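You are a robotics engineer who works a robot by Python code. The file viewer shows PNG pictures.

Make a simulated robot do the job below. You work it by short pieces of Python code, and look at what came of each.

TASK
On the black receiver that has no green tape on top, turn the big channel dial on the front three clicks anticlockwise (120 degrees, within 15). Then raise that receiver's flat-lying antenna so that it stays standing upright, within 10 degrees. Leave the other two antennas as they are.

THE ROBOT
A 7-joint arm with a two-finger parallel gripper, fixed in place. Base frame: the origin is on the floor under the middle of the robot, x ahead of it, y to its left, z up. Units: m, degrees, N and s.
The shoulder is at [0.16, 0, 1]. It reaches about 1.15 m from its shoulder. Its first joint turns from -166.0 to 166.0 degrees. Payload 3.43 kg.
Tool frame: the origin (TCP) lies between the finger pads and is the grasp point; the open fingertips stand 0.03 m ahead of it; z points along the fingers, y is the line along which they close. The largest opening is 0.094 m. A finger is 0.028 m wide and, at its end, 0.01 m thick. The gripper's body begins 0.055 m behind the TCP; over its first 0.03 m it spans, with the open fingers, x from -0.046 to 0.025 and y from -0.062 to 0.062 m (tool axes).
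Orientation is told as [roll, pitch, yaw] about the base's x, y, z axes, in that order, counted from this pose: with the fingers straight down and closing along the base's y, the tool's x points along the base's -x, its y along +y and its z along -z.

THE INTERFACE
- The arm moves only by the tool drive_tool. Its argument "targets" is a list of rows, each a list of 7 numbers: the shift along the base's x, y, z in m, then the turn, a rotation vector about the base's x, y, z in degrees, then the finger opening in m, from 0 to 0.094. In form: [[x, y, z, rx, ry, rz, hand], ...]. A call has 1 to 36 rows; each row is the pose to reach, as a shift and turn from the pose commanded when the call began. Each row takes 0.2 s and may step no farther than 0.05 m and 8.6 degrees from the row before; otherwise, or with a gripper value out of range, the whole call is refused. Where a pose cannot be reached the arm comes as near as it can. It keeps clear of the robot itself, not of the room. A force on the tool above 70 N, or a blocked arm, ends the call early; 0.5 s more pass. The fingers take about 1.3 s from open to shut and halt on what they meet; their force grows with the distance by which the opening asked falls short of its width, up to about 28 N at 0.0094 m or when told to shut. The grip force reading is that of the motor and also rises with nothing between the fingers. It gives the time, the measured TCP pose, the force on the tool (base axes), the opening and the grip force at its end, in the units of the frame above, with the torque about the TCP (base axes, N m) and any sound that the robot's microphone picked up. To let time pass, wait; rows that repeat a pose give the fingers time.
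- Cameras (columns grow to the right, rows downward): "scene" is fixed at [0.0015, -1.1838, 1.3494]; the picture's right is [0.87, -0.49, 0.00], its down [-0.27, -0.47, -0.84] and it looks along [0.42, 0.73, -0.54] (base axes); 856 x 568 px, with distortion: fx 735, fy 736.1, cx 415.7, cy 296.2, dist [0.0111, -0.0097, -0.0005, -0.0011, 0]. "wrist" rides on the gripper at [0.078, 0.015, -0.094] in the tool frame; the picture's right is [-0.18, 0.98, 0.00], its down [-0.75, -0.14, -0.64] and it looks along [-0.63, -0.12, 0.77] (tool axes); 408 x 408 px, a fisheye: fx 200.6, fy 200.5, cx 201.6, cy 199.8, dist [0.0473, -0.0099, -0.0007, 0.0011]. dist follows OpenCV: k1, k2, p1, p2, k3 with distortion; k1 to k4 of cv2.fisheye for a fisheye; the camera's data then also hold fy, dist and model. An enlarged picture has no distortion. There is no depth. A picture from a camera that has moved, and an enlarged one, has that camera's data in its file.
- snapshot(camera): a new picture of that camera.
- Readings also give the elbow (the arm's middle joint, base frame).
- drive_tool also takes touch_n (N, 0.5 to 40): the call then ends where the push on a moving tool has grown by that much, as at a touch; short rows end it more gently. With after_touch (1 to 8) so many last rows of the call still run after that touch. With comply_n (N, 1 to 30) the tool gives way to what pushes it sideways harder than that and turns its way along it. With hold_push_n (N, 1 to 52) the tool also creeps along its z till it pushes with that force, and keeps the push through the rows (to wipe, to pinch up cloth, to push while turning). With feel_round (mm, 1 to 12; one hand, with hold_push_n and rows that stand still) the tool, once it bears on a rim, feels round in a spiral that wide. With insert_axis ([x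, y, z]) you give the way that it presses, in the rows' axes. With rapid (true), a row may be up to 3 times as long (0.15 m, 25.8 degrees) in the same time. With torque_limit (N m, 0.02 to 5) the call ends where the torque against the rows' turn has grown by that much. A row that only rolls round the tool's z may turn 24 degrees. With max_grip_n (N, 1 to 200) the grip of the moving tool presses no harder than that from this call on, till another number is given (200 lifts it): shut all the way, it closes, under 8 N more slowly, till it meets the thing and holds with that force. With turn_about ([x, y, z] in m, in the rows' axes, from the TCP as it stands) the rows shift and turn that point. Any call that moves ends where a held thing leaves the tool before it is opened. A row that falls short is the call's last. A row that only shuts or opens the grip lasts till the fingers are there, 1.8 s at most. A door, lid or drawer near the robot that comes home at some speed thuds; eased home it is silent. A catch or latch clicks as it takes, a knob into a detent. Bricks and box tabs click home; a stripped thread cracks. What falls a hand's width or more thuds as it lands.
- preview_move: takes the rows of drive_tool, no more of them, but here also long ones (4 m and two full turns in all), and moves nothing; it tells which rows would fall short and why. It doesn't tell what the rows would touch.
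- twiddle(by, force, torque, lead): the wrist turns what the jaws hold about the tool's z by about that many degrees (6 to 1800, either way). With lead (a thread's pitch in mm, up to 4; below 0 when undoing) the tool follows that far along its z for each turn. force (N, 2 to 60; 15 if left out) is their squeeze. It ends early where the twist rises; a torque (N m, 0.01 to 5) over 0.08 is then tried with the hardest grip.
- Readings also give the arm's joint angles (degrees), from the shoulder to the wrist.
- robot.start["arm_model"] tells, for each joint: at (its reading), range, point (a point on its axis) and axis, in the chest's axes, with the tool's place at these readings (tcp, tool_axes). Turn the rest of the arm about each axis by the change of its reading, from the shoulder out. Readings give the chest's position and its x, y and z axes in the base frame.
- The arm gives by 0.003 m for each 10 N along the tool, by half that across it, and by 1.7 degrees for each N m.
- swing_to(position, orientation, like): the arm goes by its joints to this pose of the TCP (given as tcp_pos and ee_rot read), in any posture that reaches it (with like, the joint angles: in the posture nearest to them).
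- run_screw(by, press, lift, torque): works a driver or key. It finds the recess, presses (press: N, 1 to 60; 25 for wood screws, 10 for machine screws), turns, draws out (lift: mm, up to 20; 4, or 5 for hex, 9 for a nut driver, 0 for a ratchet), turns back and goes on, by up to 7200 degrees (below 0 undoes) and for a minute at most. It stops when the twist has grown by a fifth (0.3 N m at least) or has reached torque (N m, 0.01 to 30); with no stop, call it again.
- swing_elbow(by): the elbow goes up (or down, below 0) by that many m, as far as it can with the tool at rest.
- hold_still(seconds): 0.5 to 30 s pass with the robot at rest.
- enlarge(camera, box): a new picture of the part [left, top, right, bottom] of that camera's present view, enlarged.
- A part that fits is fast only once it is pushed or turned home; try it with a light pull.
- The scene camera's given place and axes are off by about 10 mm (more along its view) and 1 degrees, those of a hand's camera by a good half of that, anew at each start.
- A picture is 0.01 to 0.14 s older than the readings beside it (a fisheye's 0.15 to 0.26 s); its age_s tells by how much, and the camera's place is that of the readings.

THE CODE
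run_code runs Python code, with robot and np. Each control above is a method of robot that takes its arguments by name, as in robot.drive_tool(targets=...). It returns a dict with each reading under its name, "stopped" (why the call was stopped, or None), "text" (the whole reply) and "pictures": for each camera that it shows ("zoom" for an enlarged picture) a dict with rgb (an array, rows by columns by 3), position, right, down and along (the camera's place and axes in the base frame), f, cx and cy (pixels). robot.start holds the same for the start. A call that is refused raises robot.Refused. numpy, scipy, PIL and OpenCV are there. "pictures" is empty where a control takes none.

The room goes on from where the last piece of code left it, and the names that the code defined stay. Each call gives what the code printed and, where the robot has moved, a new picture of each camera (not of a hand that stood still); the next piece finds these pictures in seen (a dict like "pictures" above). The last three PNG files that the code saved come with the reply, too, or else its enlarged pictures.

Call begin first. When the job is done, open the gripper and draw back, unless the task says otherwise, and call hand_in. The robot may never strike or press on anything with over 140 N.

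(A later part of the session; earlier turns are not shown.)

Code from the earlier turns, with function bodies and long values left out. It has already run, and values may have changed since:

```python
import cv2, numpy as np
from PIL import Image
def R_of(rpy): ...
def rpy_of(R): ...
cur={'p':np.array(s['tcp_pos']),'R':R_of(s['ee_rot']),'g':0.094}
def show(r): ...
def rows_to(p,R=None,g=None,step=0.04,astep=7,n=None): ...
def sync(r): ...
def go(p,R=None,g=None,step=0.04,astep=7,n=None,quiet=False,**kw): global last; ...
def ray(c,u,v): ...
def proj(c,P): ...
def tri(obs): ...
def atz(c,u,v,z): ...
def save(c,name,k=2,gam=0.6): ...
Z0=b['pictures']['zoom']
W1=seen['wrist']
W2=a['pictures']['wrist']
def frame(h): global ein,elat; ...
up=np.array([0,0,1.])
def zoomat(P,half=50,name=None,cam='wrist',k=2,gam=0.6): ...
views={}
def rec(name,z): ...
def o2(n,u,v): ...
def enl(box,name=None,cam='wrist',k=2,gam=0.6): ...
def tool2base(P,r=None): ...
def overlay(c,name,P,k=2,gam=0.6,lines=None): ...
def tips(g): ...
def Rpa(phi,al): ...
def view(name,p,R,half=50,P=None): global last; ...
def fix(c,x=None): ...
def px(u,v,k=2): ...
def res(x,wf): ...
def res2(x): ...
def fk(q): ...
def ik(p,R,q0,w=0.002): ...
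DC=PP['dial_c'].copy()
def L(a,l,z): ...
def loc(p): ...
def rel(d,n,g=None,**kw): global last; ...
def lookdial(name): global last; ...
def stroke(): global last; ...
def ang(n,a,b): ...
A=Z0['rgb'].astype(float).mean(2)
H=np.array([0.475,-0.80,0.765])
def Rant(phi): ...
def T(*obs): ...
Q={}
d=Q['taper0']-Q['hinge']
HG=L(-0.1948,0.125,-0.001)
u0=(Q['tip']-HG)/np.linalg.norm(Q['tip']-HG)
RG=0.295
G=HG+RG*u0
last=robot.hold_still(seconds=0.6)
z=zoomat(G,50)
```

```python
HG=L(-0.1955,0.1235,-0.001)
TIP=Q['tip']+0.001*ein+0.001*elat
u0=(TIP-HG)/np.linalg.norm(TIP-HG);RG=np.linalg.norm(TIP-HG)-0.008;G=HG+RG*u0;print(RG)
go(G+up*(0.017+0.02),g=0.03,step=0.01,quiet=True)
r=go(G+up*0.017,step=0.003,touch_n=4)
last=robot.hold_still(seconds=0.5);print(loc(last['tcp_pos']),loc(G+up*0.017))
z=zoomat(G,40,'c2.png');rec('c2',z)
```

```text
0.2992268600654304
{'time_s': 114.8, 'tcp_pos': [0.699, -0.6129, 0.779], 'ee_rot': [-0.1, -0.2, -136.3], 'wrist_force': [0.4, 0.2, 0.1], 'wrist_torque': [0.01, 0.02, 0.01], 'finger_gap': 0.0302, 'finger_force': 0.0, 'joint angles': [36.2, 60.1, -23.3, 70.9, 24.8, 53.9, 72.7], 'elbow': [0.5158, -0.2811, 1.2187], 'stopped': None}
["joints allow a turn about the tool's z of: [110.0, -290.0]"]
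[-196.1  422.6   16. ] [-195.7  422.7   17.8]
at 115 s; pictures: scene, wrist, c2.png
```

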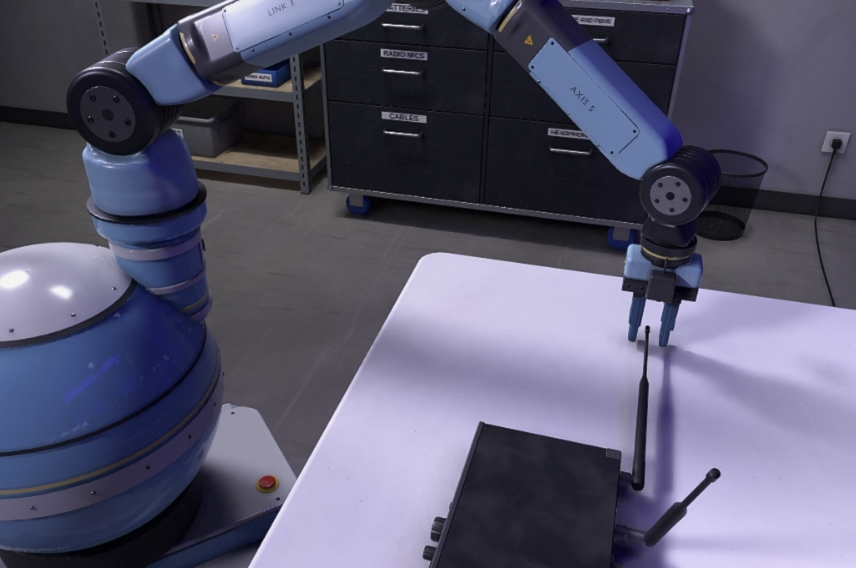

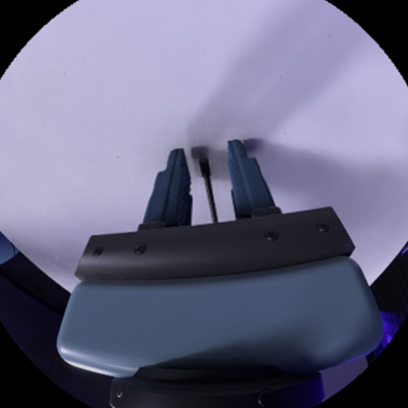

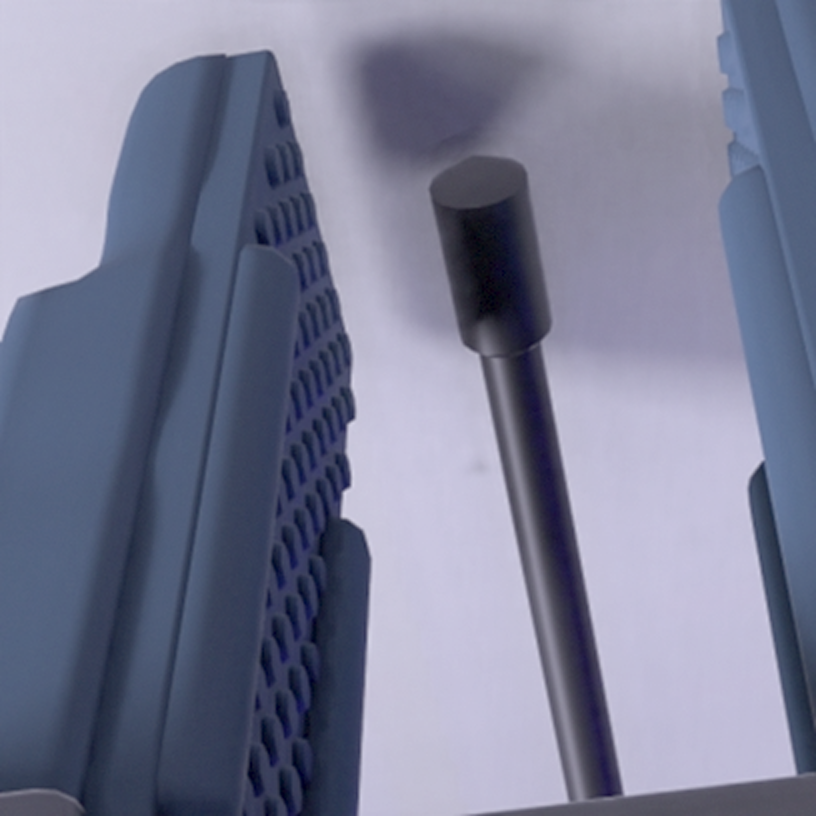

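```python
go(G+up*0.0195-0.0008*ein,n=3,quiet=True)
r=go(cur['p'],g=0.0,max_grip_n=8)
last=robot.hold_still(seconds=1);show(last);print(loc(last['tcp_pos']))
z=zoomat(G,40,'c3.png')
```

```text
{'time_s': 118.2, 'tcp_pos': [0.6971, -0.6126, 0.7833], 'ee_rot': [-0.1, 0.0, -136.2], 'wrist_force': [-1.2, 2.3, 0.3], 'wrist_torque': [0.03, -0.01, -0.03], 'finger_gap': 0.0057, 'finger_force': 9.6, 'joint angles': [37.0, 59.5, -21.7, 71.0, 23.3, 53.9, 73.5], 'elbow': [0.5088, -0.2815, 1.2183], 'stopped': None}
['mean force: [-0.15, 0.19, -0.09]', "joints allow a turn about the tool's z of: [110.0, -290.0]"]
{'time_s': 119.2, 'tcp_pos': [0.6971, -0.6127, 0.7834], 'ee_rot': [0.0, 0.2, -136.2], 'wrist_force': [-0.6, 2.1, -0.1], 'wrist_torque': [0.0, 0.03, -0.05], 'finger_gap': 0.0059, 'finger_force': 9.8, 'joint angles': [37.0, 59.5, -21.7, 71.0, 23.3, 53.9, 73.5], 'elbow': [0.5088, -0.2815, 1.2183], 'stopped': None}
['mean force: [-1.14, 2.46, -0.21]']
[-194.6  421.3   20.3]
at 119 s; pictures: scene, wrist, c3.png
```

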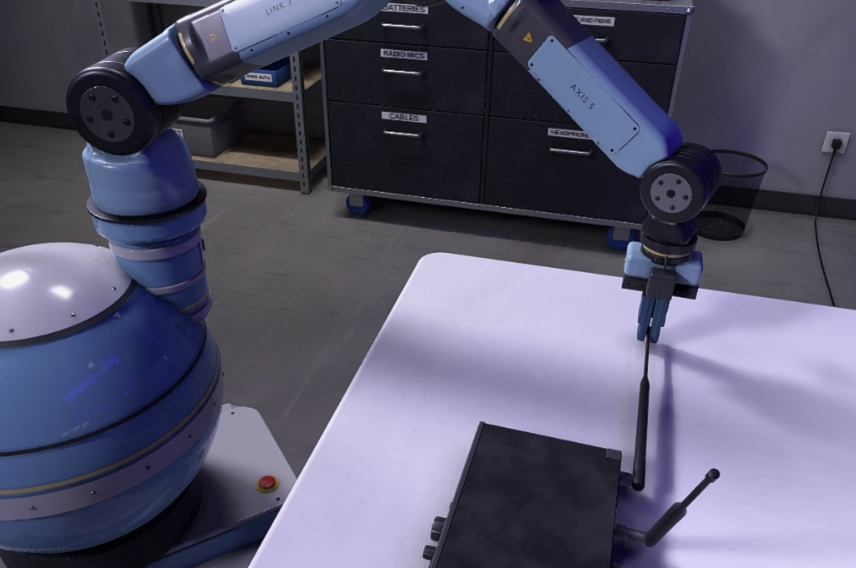

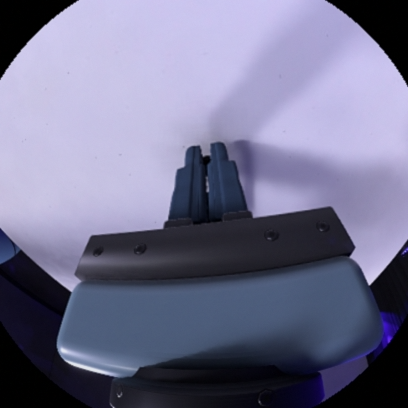

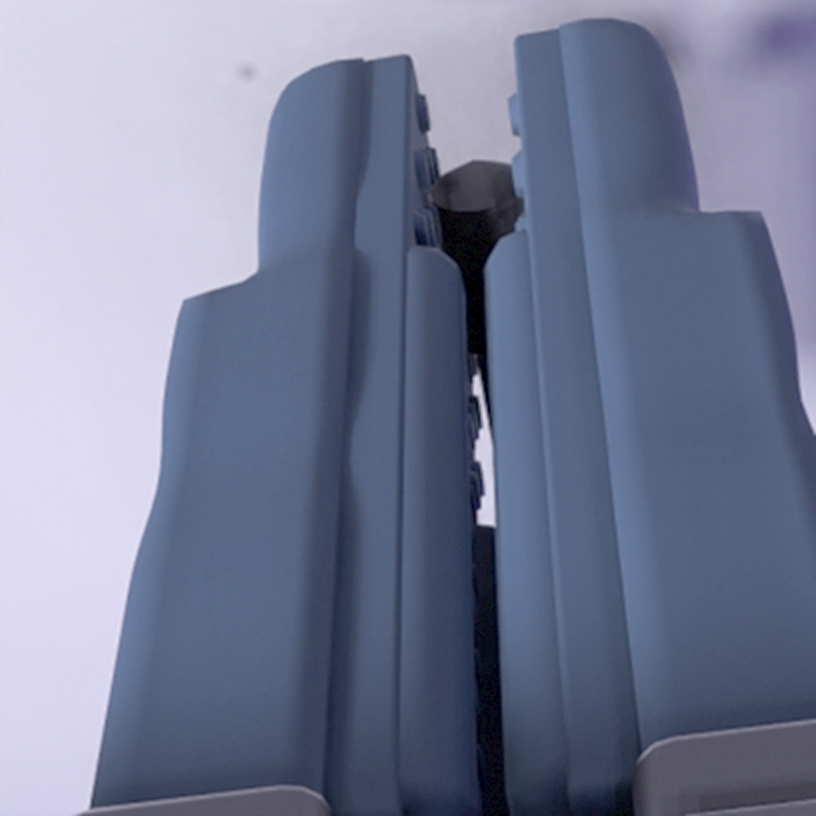

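```python
def FF(r):
    import re
    m=re.search(r'mean force: \[(.*?)\]',r['text']);F=np.array([float(x) for x in m.group(1).split(',')]) if m else np.array(r['wrist_force'])
    return F
th=0.35;aoff=0.0006;roff=0.0
def arcp(t): 
    t=np.radians(t);return HG+(RG+roff)*(np.cos(t)*elat+np.sin(t)*up)+up*0.0195-(0.0008+aoff)*ein
def arc(t1,dt=1.5,**kw):
    global th,last
    n=max(2,int(np.ceil(abs(t1-th)/dt)))
    rows=[[float(x) for x in arcp(t)-cur['p']]+[0,0,0,0.0] for t in np.linspace(th,t1,n+1)[1:]]
    r=robot.drive_tool(targets=rows,**kw)
    if r['stopped']: sync(r);print(r['stopped'])
    else: cur['p']=arcp(t1);th=t1
    h=[l for l in r['text'].split('\n') if 'heard' in l]
    last=robot.hold_still(seconds=0.6);F=FF(last);t=np.radians(th)
    print(th,'loc',loc(last['tcp_pos']),'F out/rad/tan',np.array([-F@ein,F@(np.cos(t)*elat+np.sin(t)*up),F@(-np.sin(t)*elat+np.cos(t)*up)]).round(1),'gap',last['finger_gap'],last['finger_force'],h,last['joint angles'])
    return r
arc(0.35);arc(4,dt=0.8);arc(12)
z=enl([170,120,250,200],'c4.png')
enl([560,200,760,520],'sc.png',cam='scene',k=1)
```

```text
0.35 loc [-194.2  421.4   20. ] F out/rad/tan [-2.5  2.9  0.7] gap 0.0058 10.2 [] [37.0, 59.3, -21.7, 71.3, 23.4, 53.5, 73.3]
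4 loc [-193.8  421.8   37.1] F out/rad/tan [-1.2  2.1 -0.5] gap 0.0057 9.9 [] [37.0, 58.0, -21.9, 71.3, 23.2, 54.9, 73.4]
12 loc [-192.9  416.1   78.2] F out/rad/tan [-1.7 -1.6 -0.3] gap 0.006 9.0 [] [36.7, 55.2, -22.9, 71.5, 22.3, 57.3, 73.6]
at 125 s; pictures: scene, wrist, c4.png, sc.png
```

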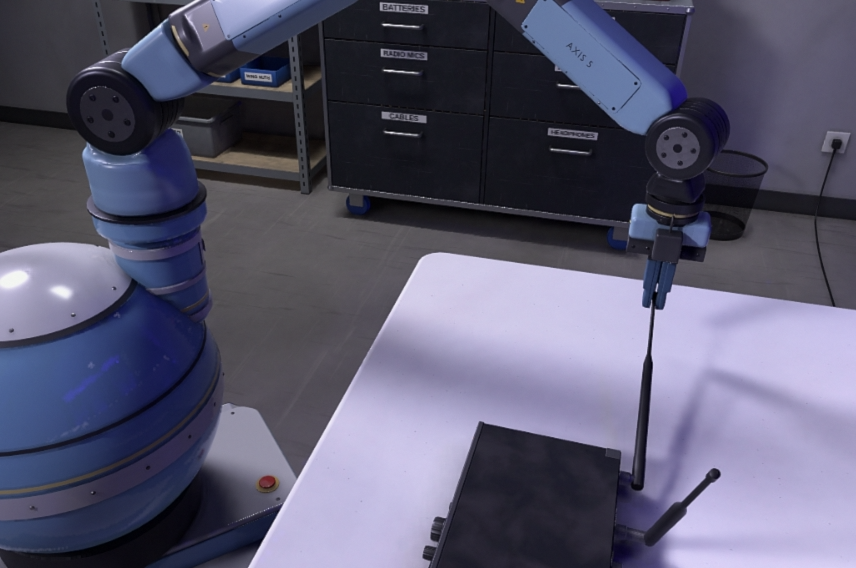

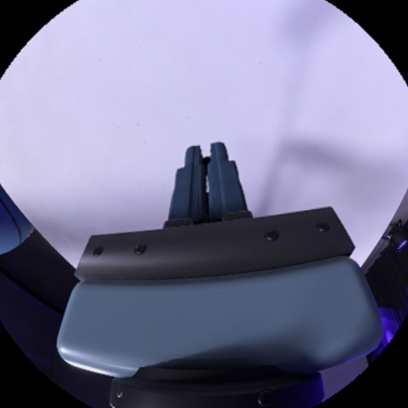

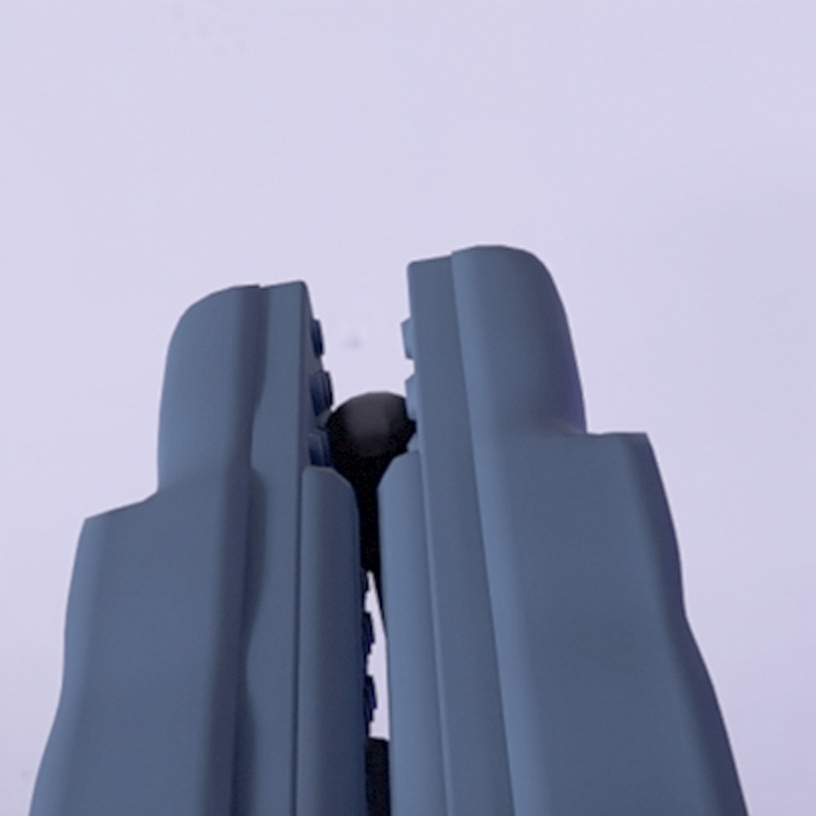

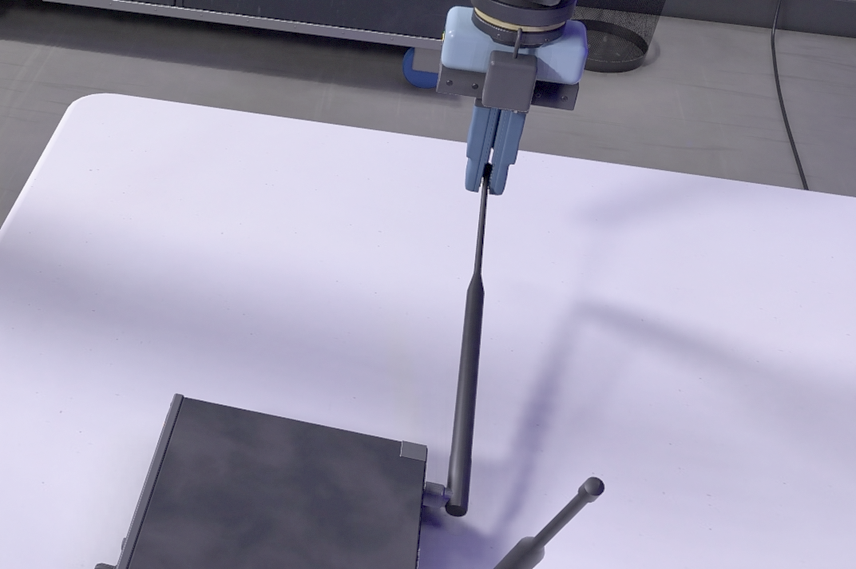

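```python
aoff=0.0001
def trim():
    global aoff,roff
    F=FF(last);t=np.radians(th)
    aoff+=np.clip(-F@ein*0.00015,-0.0006,0.0006);roff+=np.clip(F@(np.cos(t)*elat+np.sin(t)*up)*0.0002,-0.001,0.001)
for t in (24,37,50):
    arc(t);trim()
print(aoff,roff)
z=enl([170,120,250,200],'c4.png')
enl([540,80,780,520],'sc.png',cam='scene',k=1)
```

```text
24 loc [-195.1  397.8  137.8] F out/rad/tan [ 1.1  4.3 -0.7] gap 0.006 7.8 [] [38.0, 52.1, -23.8, 69.3, 21.3, 62.7, 73.0]
37 loc [-194.5  362.2  199.1] F out/rad/tan [ 1.9  1.6 -0.5] gap 0.006 8.4 [] [40.3, 49.6, -24.8, 65.9, 20.2, 68.5, 71.6]
50 loc [-195.6  316.2  246.5] F out/rad/tan [ 0.4 -4.4 -0.2] gap 0.006 8.1 [] [43.8, 48.7, -25.4, 61.2, 19.6, 73.9, 69.5]
0.0006070416654060262 0.0002928940931264007
at 133 s; pictures: scene, wrist, c4.png, sc.png
```

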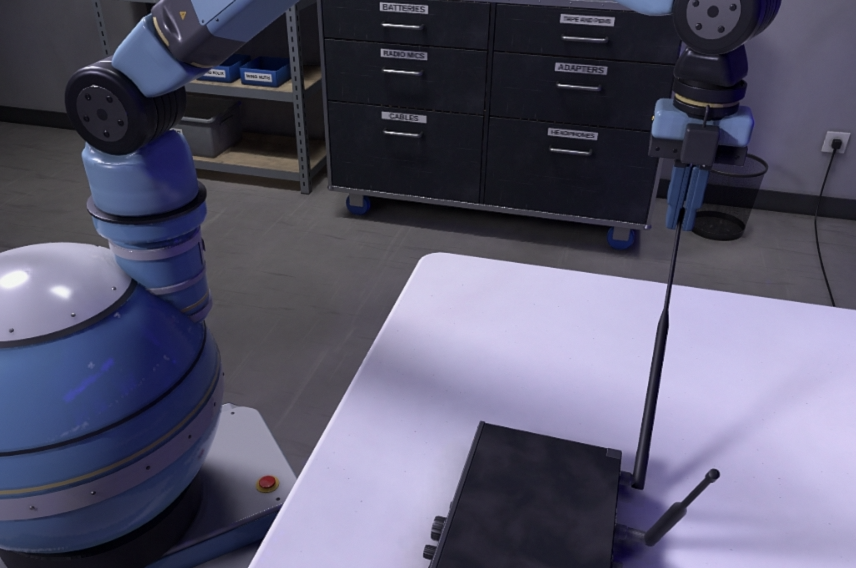

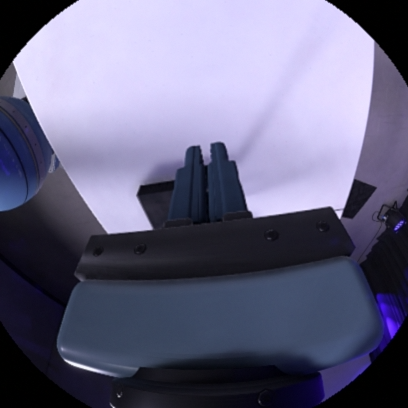

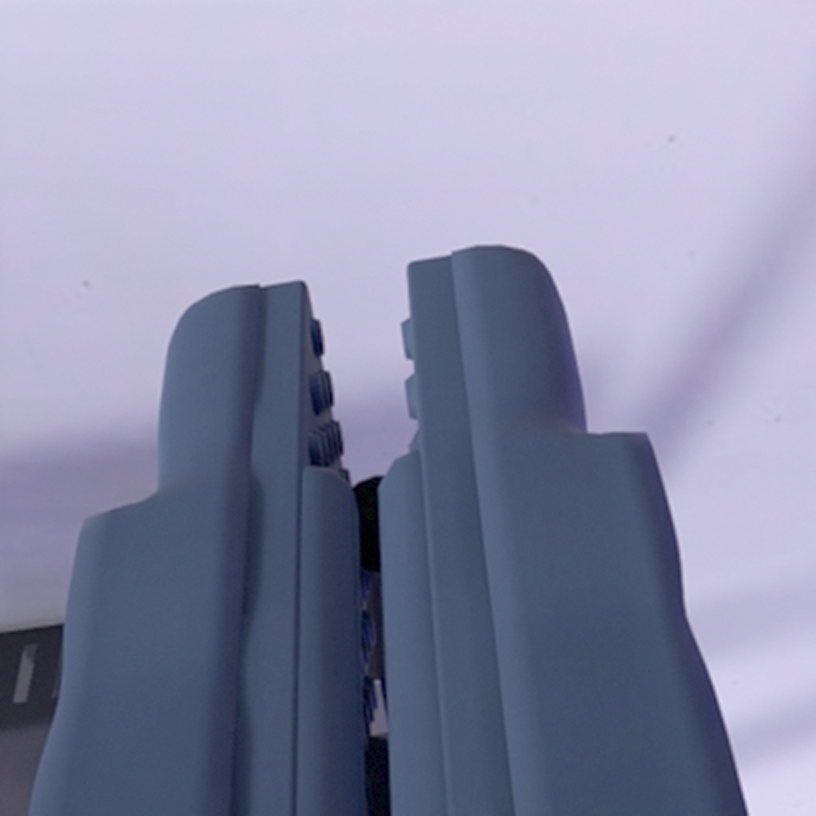

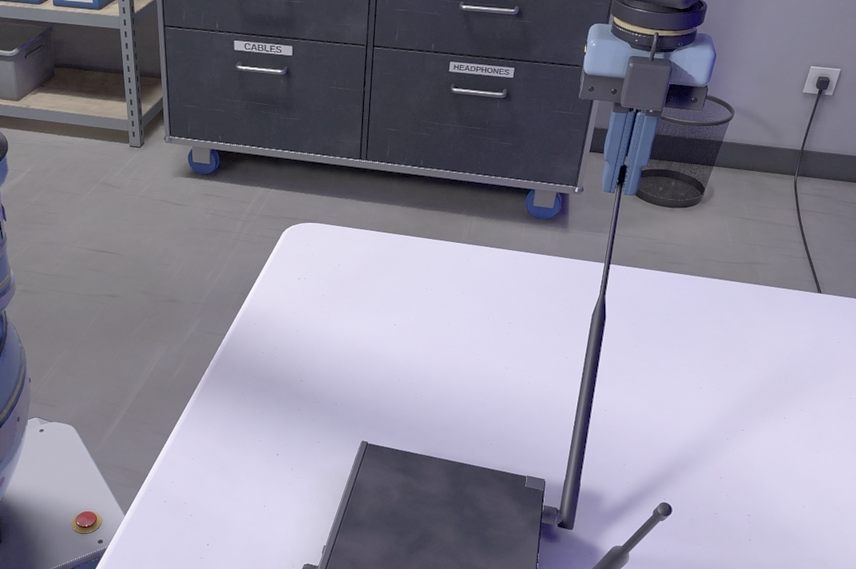

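```python
for t in (62,74,84):
    arc(t);trim()
print(aoff,roff)
z=enl([170,120,250,200],'c4.png')
enl([540,80,800,520],'sc.png',cam='scene',k=1)
```

```text
62 loc [-194.1  265.2  280.5] F out/rad/tan [-0.4 -1.7 -0.2] gap 0.006 8.0 [] [48.2, 49.1, -25.5, 55.6, 19.5, 78.8, 66.8]
74 loc [-194.9  204.8  303.3] F out/rad/tan [ 0.2  0.9 -0.4] gap 0.006 8.0 [] [53.6, 51.4, -25.4, 48.0, 19.8, 83.8, 64.0]
84 loc [-195.7  155.7  313.3] F out/rad/tan [ 0.  -4.6 -0.2] gap 0.006 8.2 [] [58.3, 54.4, -25.0, 40.4, 20.2, 87.9, 62.0]
0.0005820992988721461 -0.000771378969326888
at 140 s; pictures: scene, wrist, c4.png, sc.png
```

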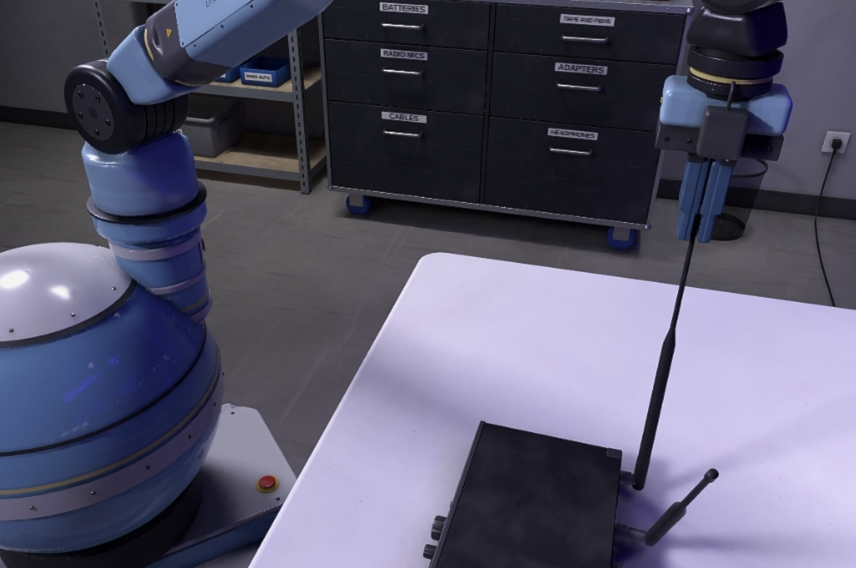

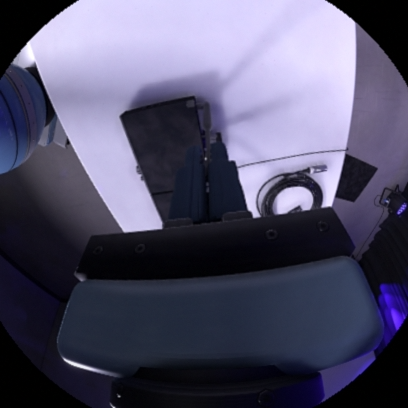

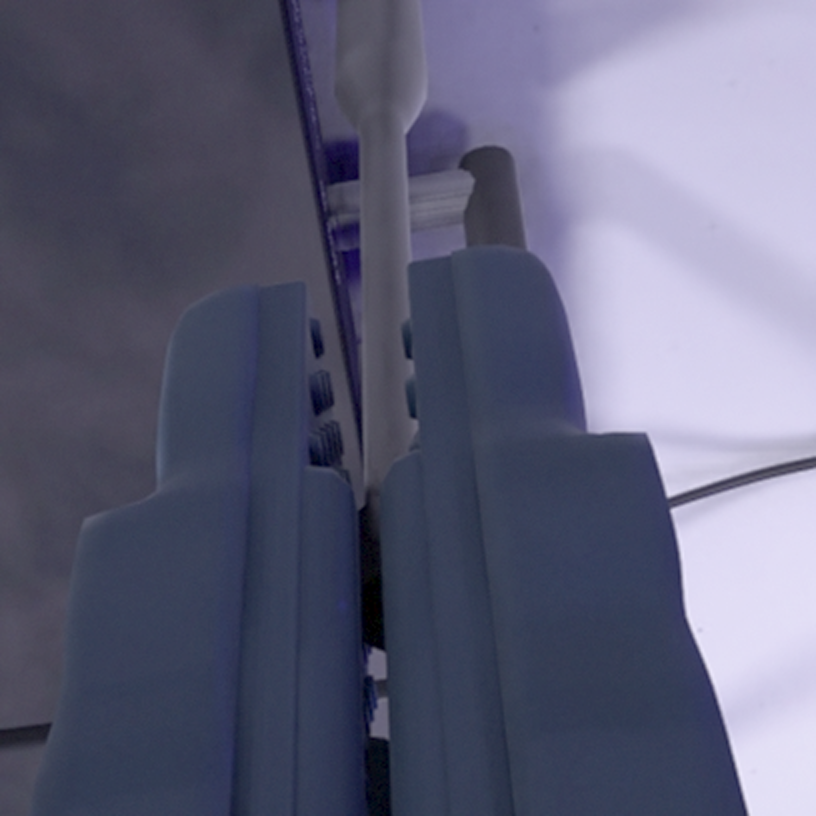

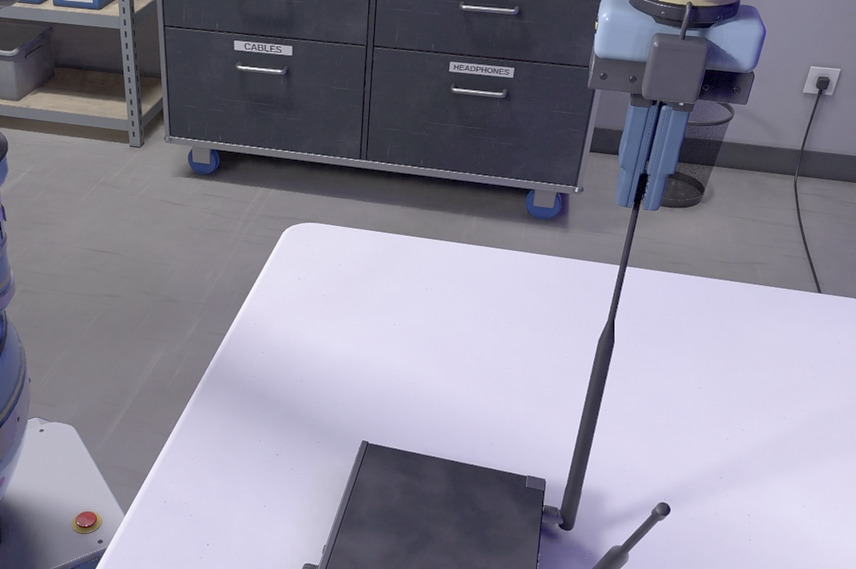

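```python
roff-=0.0004
arc(87,dt=0.6);trim()
arc(89.7,dt=0.4);trim()
enl([540,80,800,520],'sc.png',cam='scene',k=1)
```

```text
87 loc [-194.9  140.4  314.5] F out/rad/tan [-1.5 -0.5 -0.6] gap 0.006 8.7 [] [59.9, 55.7, -24.8, 37.6, 20.4, 89.2, 61.4]
89.7 loc [-194.9  126.   314.2] F out/rad/tan [-1.7 -1.3 -0.4] gap 0.006 8.4 [] [61.4, 57.0, -24.7, 34.8, 20.6, 90.6, 61.1]
at 144 s; pictures: scene, wrist, sc.png
```

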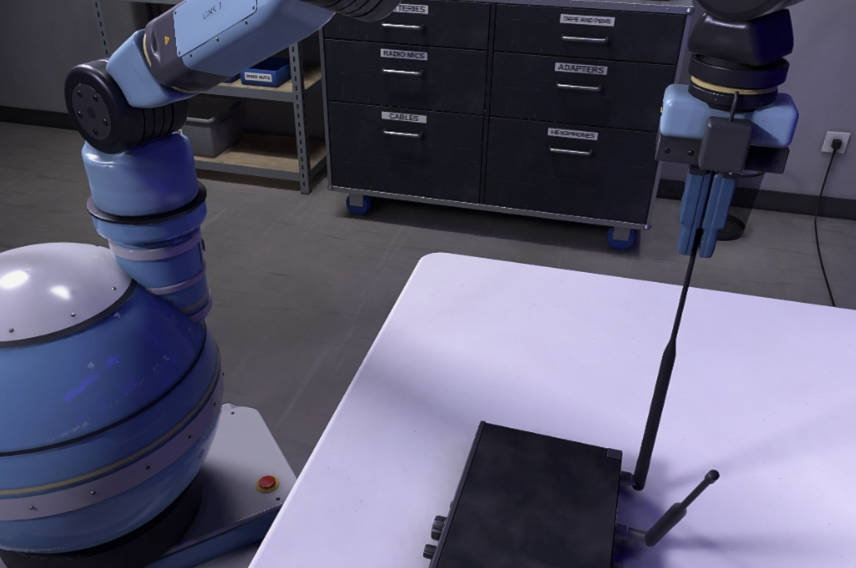

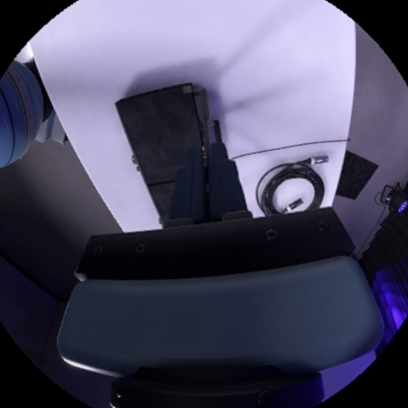

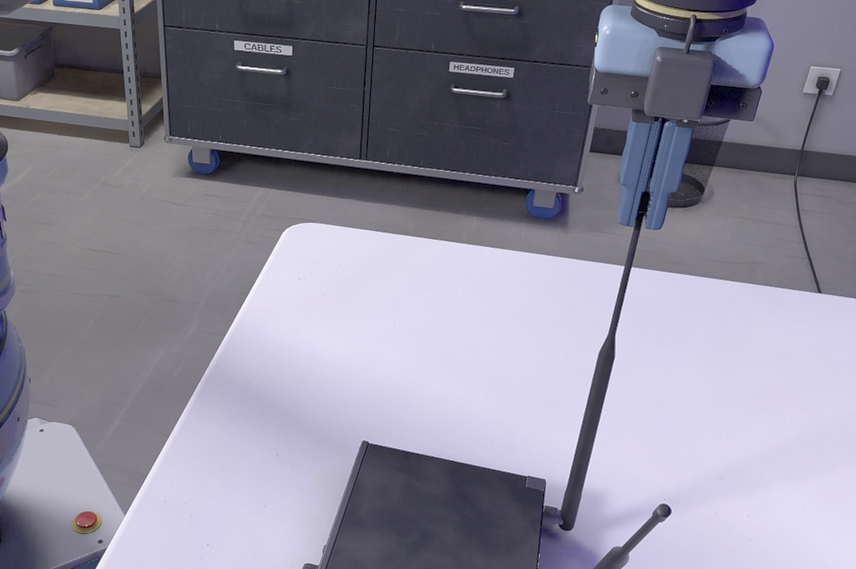

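```python
r=go(cur['p'],g=0.045)
last=robot.hold_still(seconds=1.0)
rec('e0',enl([150,70,270,200],'e0.png'))
go(cur['p']+up*0.035+0.0*elat,step=0.008,quiet=True)
go(cur['p']+elat*0.09,step=0.02,g=0.094,quiet=True)
last=robot.hold_still(seconds=0.6);show(last)
rec('e1',zoomat(HG+0.17*up,90,'e1.png'))
```

```text
{'time_s': 145.3, 'tcp_pos': [0.4823, -0.8184, 1.0779], 'ee_rot': [0.1, 0.0, -136.2], 'wrist_force': [-0.2, -0.1, 0.2], 'wrist_torque': [-0.01, -0.03, -0.01], 'finger_gap': 0.045, 'finger_force': 0.1, 'joint angles': [61.5, 57.1, -24.7, 34.6, 20.6, 90.7, 61.1], 'elbow': [0.3555, -0.3943, 1.2369], 'stopped': None}
['mean force: [0.21, -0.36, -0.26]', "joints allow a turn about the tool's z of: [120.0, -240.0]"]
{'time_s': 149.8, 'tcp_pos': [0.5469, -0.7583, 1.1127], 'ee_rot': [0.0, -0.1, -136.3], 'wrist_force': [1.2, -0.3, -0.1], 'wrist_torque': [-0.01, 0.02, 0.0], 'finger_gap': 0.0938, 'finger_force': 0.1, 'joint angles': [54.2, 51.2, -25.1, 42.1, 19.3, 89.5, 65.6], 'elbow': [0.3857, -0.346, 1.2824], 'stopped': None}
['mean force: [0.14, -0.16, 0.23]']
at 150 s; pictures: scene, wrist, e0.png, e1.png
```

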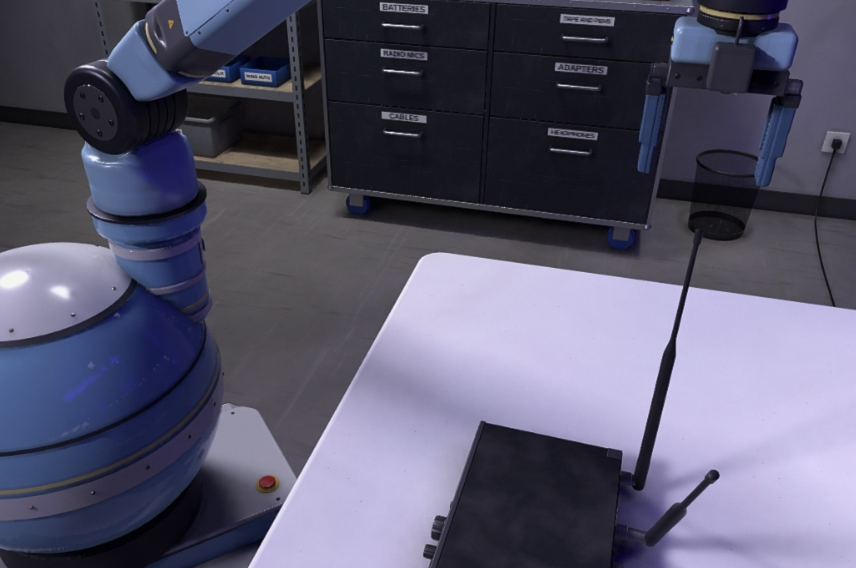

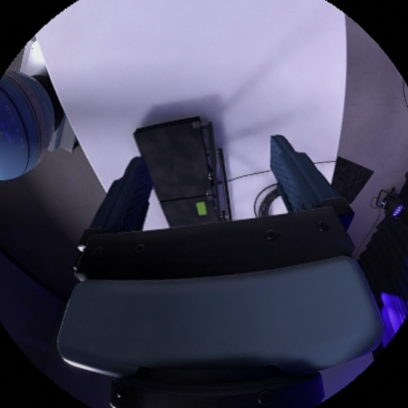

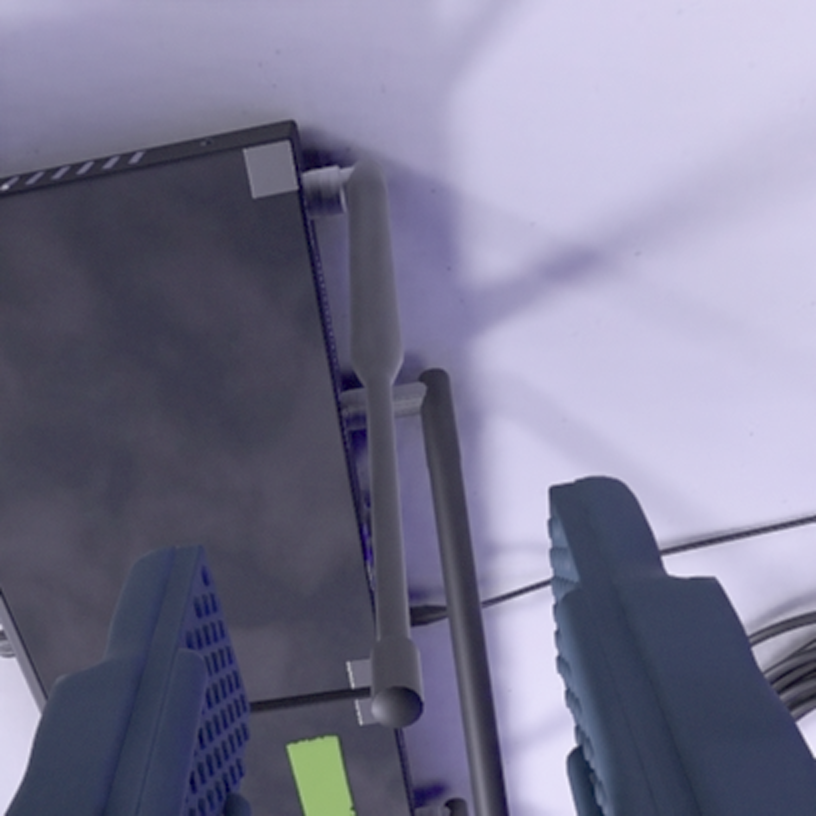

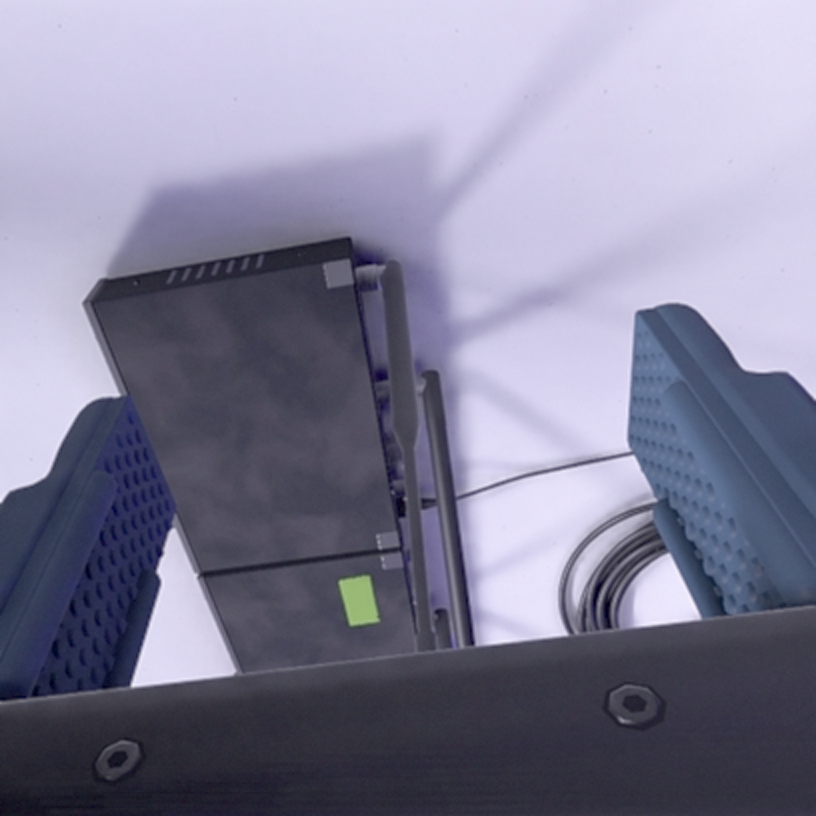

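```python
go(L(-0.10,0.22,0.40),quiet=True)
go(L(-0.13,0.16,0.42),Rpa(0,0),quiet=True)
last=robot.hold_still(seconds=0.6);show(last)
z=zoomat(HG+0.22*up,85);rec('g1',z)
overlay(fix(z),'g1.png',[HG+up*h for h in (0,0.1,0.174,0.25,0.307)])
Zs=enl([400,300,760,568],cam='scene')
B=Zs['rgb'].astype(float).mean(2)
Image.fromarray(np.stack([A,B,B],2).astype(np.uint8)).save('diff.png')
```

```text
{'time_s': 154.6, 'tcp_pos': [0.4633, -0.7463, 1.1816], 'ee_rot': [-0.3, 0.0, -46.5], 'wrist_force': [-0.5, -0.1, 0.0], 'wrist_torque': [-0.04, -0.02, 0.01], 'finger_gap': 0.0938, 'finger_force': 0.1, 'joint angles': [63.8, 41.9, -9.6, 48.2, 6.1, 90.3, -24.4], 'elbow': [0.3139, -0.3307, 1.3417], 'stopped': None}
['mean force: [-0.24, -0.02, -0.34]']
at 155 s; pictures: scene, wrist, g1.png, diff.png
```

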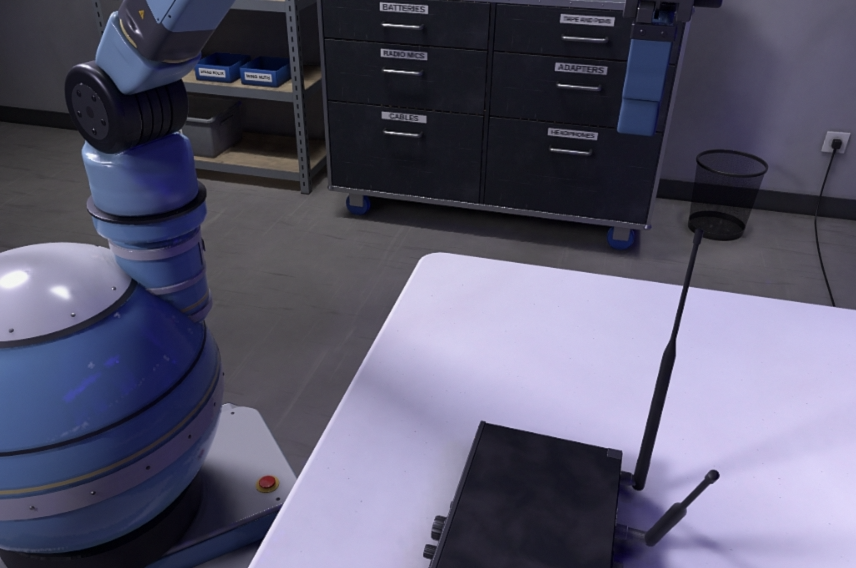

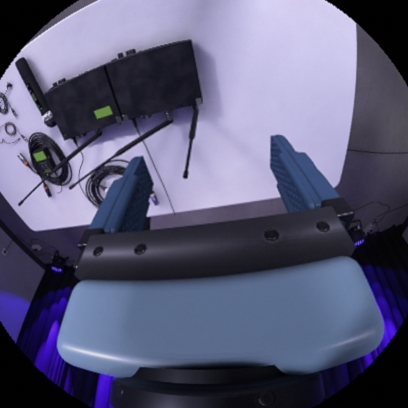

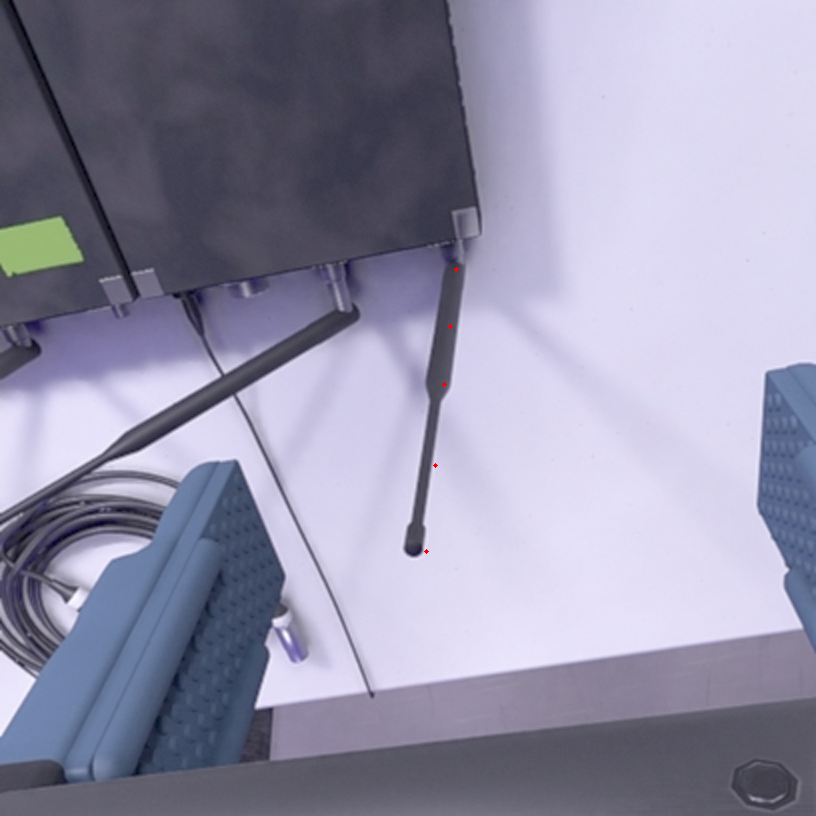

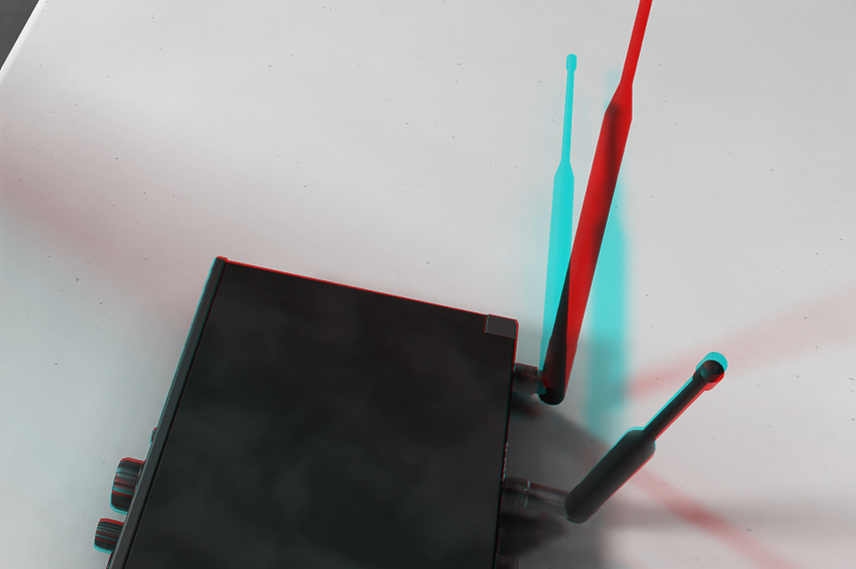

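```python
P,e=tri([(fix(views['g1'][0]),*px(414,547)),(fix(views['e0'][0]),*px(398,705))]);d=P-HG
print(P,e,'lean',np.degrees(np.arccos(d[2]/np.linalg.norm(d))))
go(L(0.06,0.03,0.38),quiet=True)
go(L(0.06,0.0,0.15),quiet=True)
go(L(0.04,0.0,0.095),Rpa(0,12),step=0.02,quiet=True);last=robot.hold_still(seconds=0.6);show(last)
rec('d4',zoomat(DC,50,'d4.png'))
go(L(0.06,0.0,0.15),Rpa(0,0),quiet=True)
go([0.24,-0.55,1.12],quiet=True);last=robot.hold_still(seconds=3);show(last)
```

```text
[ 0.4799 -0.8236  1.0636] [0.0, 0.0] lean 0.9803040160244764
{'time_s': 159.6, 'tcp_pos': [0.2302, -0.736, 0.8573], 'ee_rot': [-0.2, -11.8, -46.3], 'wrist_force': [0.7, 0.2, 0.1], 'wrist_torque': [0.02, -0.01, -0.01], 'finger_gap': 0.0938, 'finger_force': 0.1, 'joint angles': [83.9, 41.9, -4.0, 93.4, 17.1, 36.7, -53.2], 'elbow': [0.1952, -0.3609, 1.3435], 'stopped': None}
['mean force: [-0.19, -0.12, 0.17]']
{'time_s': 165.3, 'tcp_pos': [0.2405, -0.5493, 1.1203], 'ee_rot': [0.1, -0.1, -46.5], 'wrist_force': [-0.3, -1.0, -0.2], 'wrist_torque': [0.01, 0.0, 0.0], 'finger_gap': 0.0938, 'finger_force': 0.1, 'joint angles': [69.8, 11.3, -13.9, 104.9, 3.2, 64.0, -38.3], 'elbow': [0.1982, -0.1347, 1.4816], 'stopped': None}
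['mean force: [-0.02, -0.09, 0.14]']
at 165 s; pictures: scene, wrist, d4.png
```

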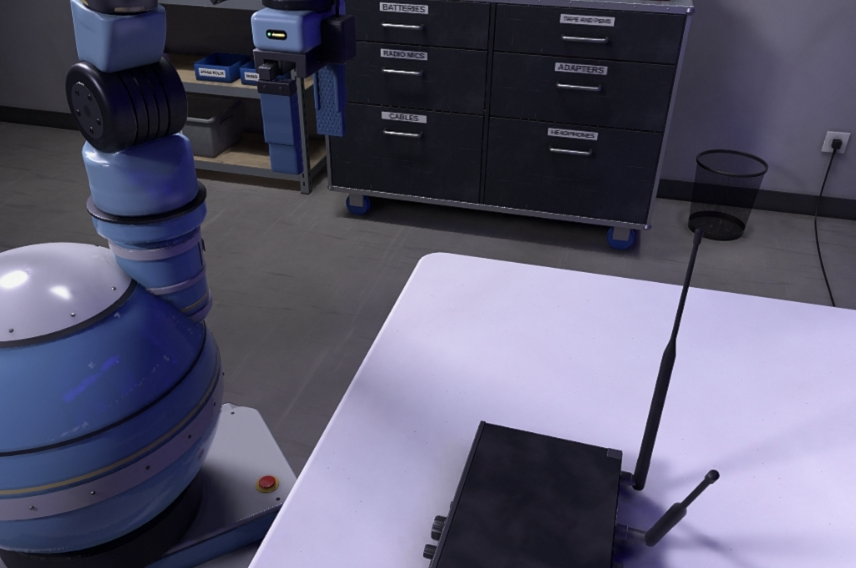

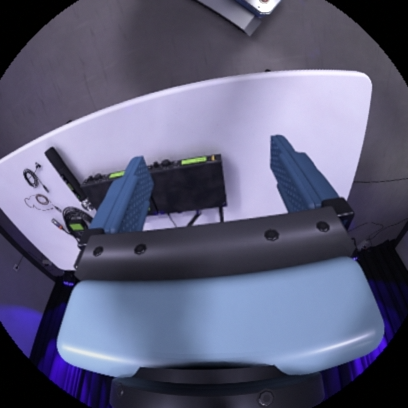

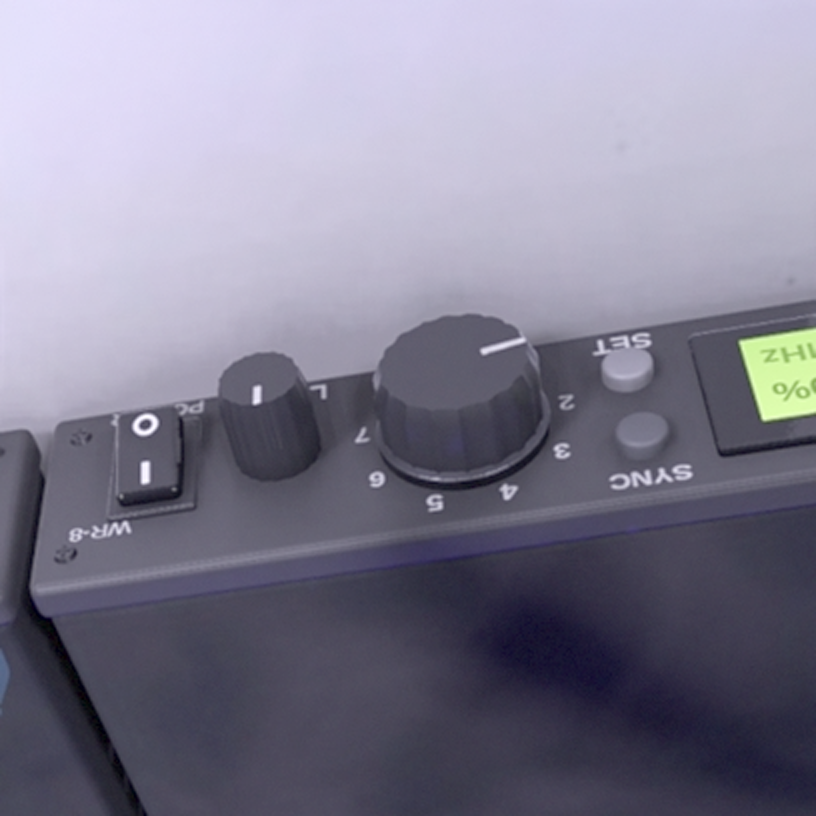

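```python
print(ang('d4',(481,352),(525,341))-ang('v2',(419,497),(409,538)))
z=enl([190,140,240,180],'disp.png')
```

```text
115.69999999999999
at 165 s; pictures: disp.png
```

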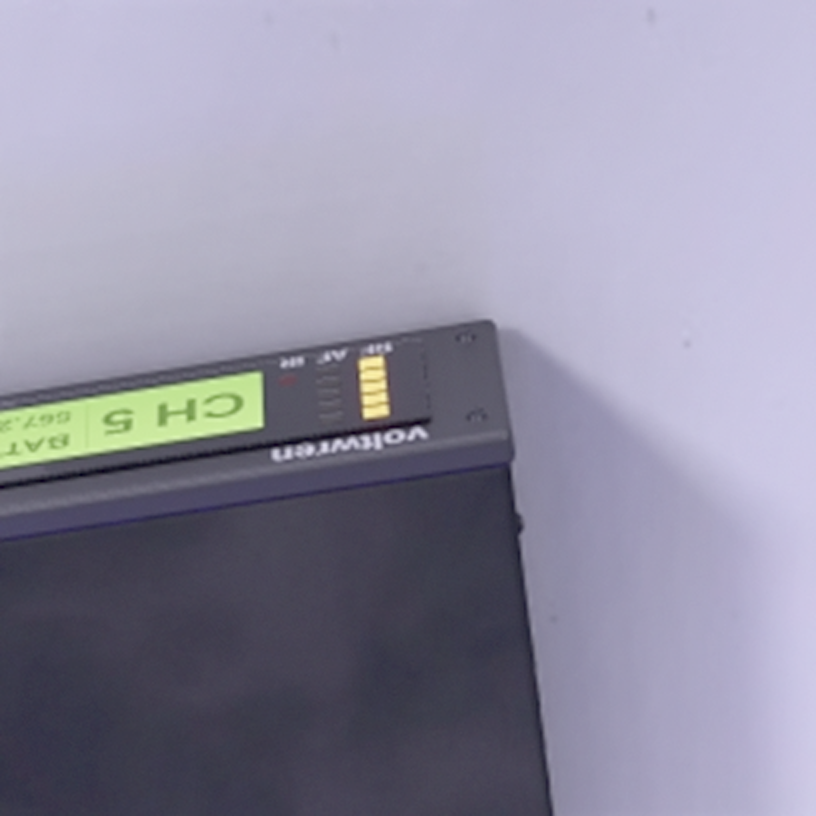

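Request:
hand_in()

```text
Handed in.
```

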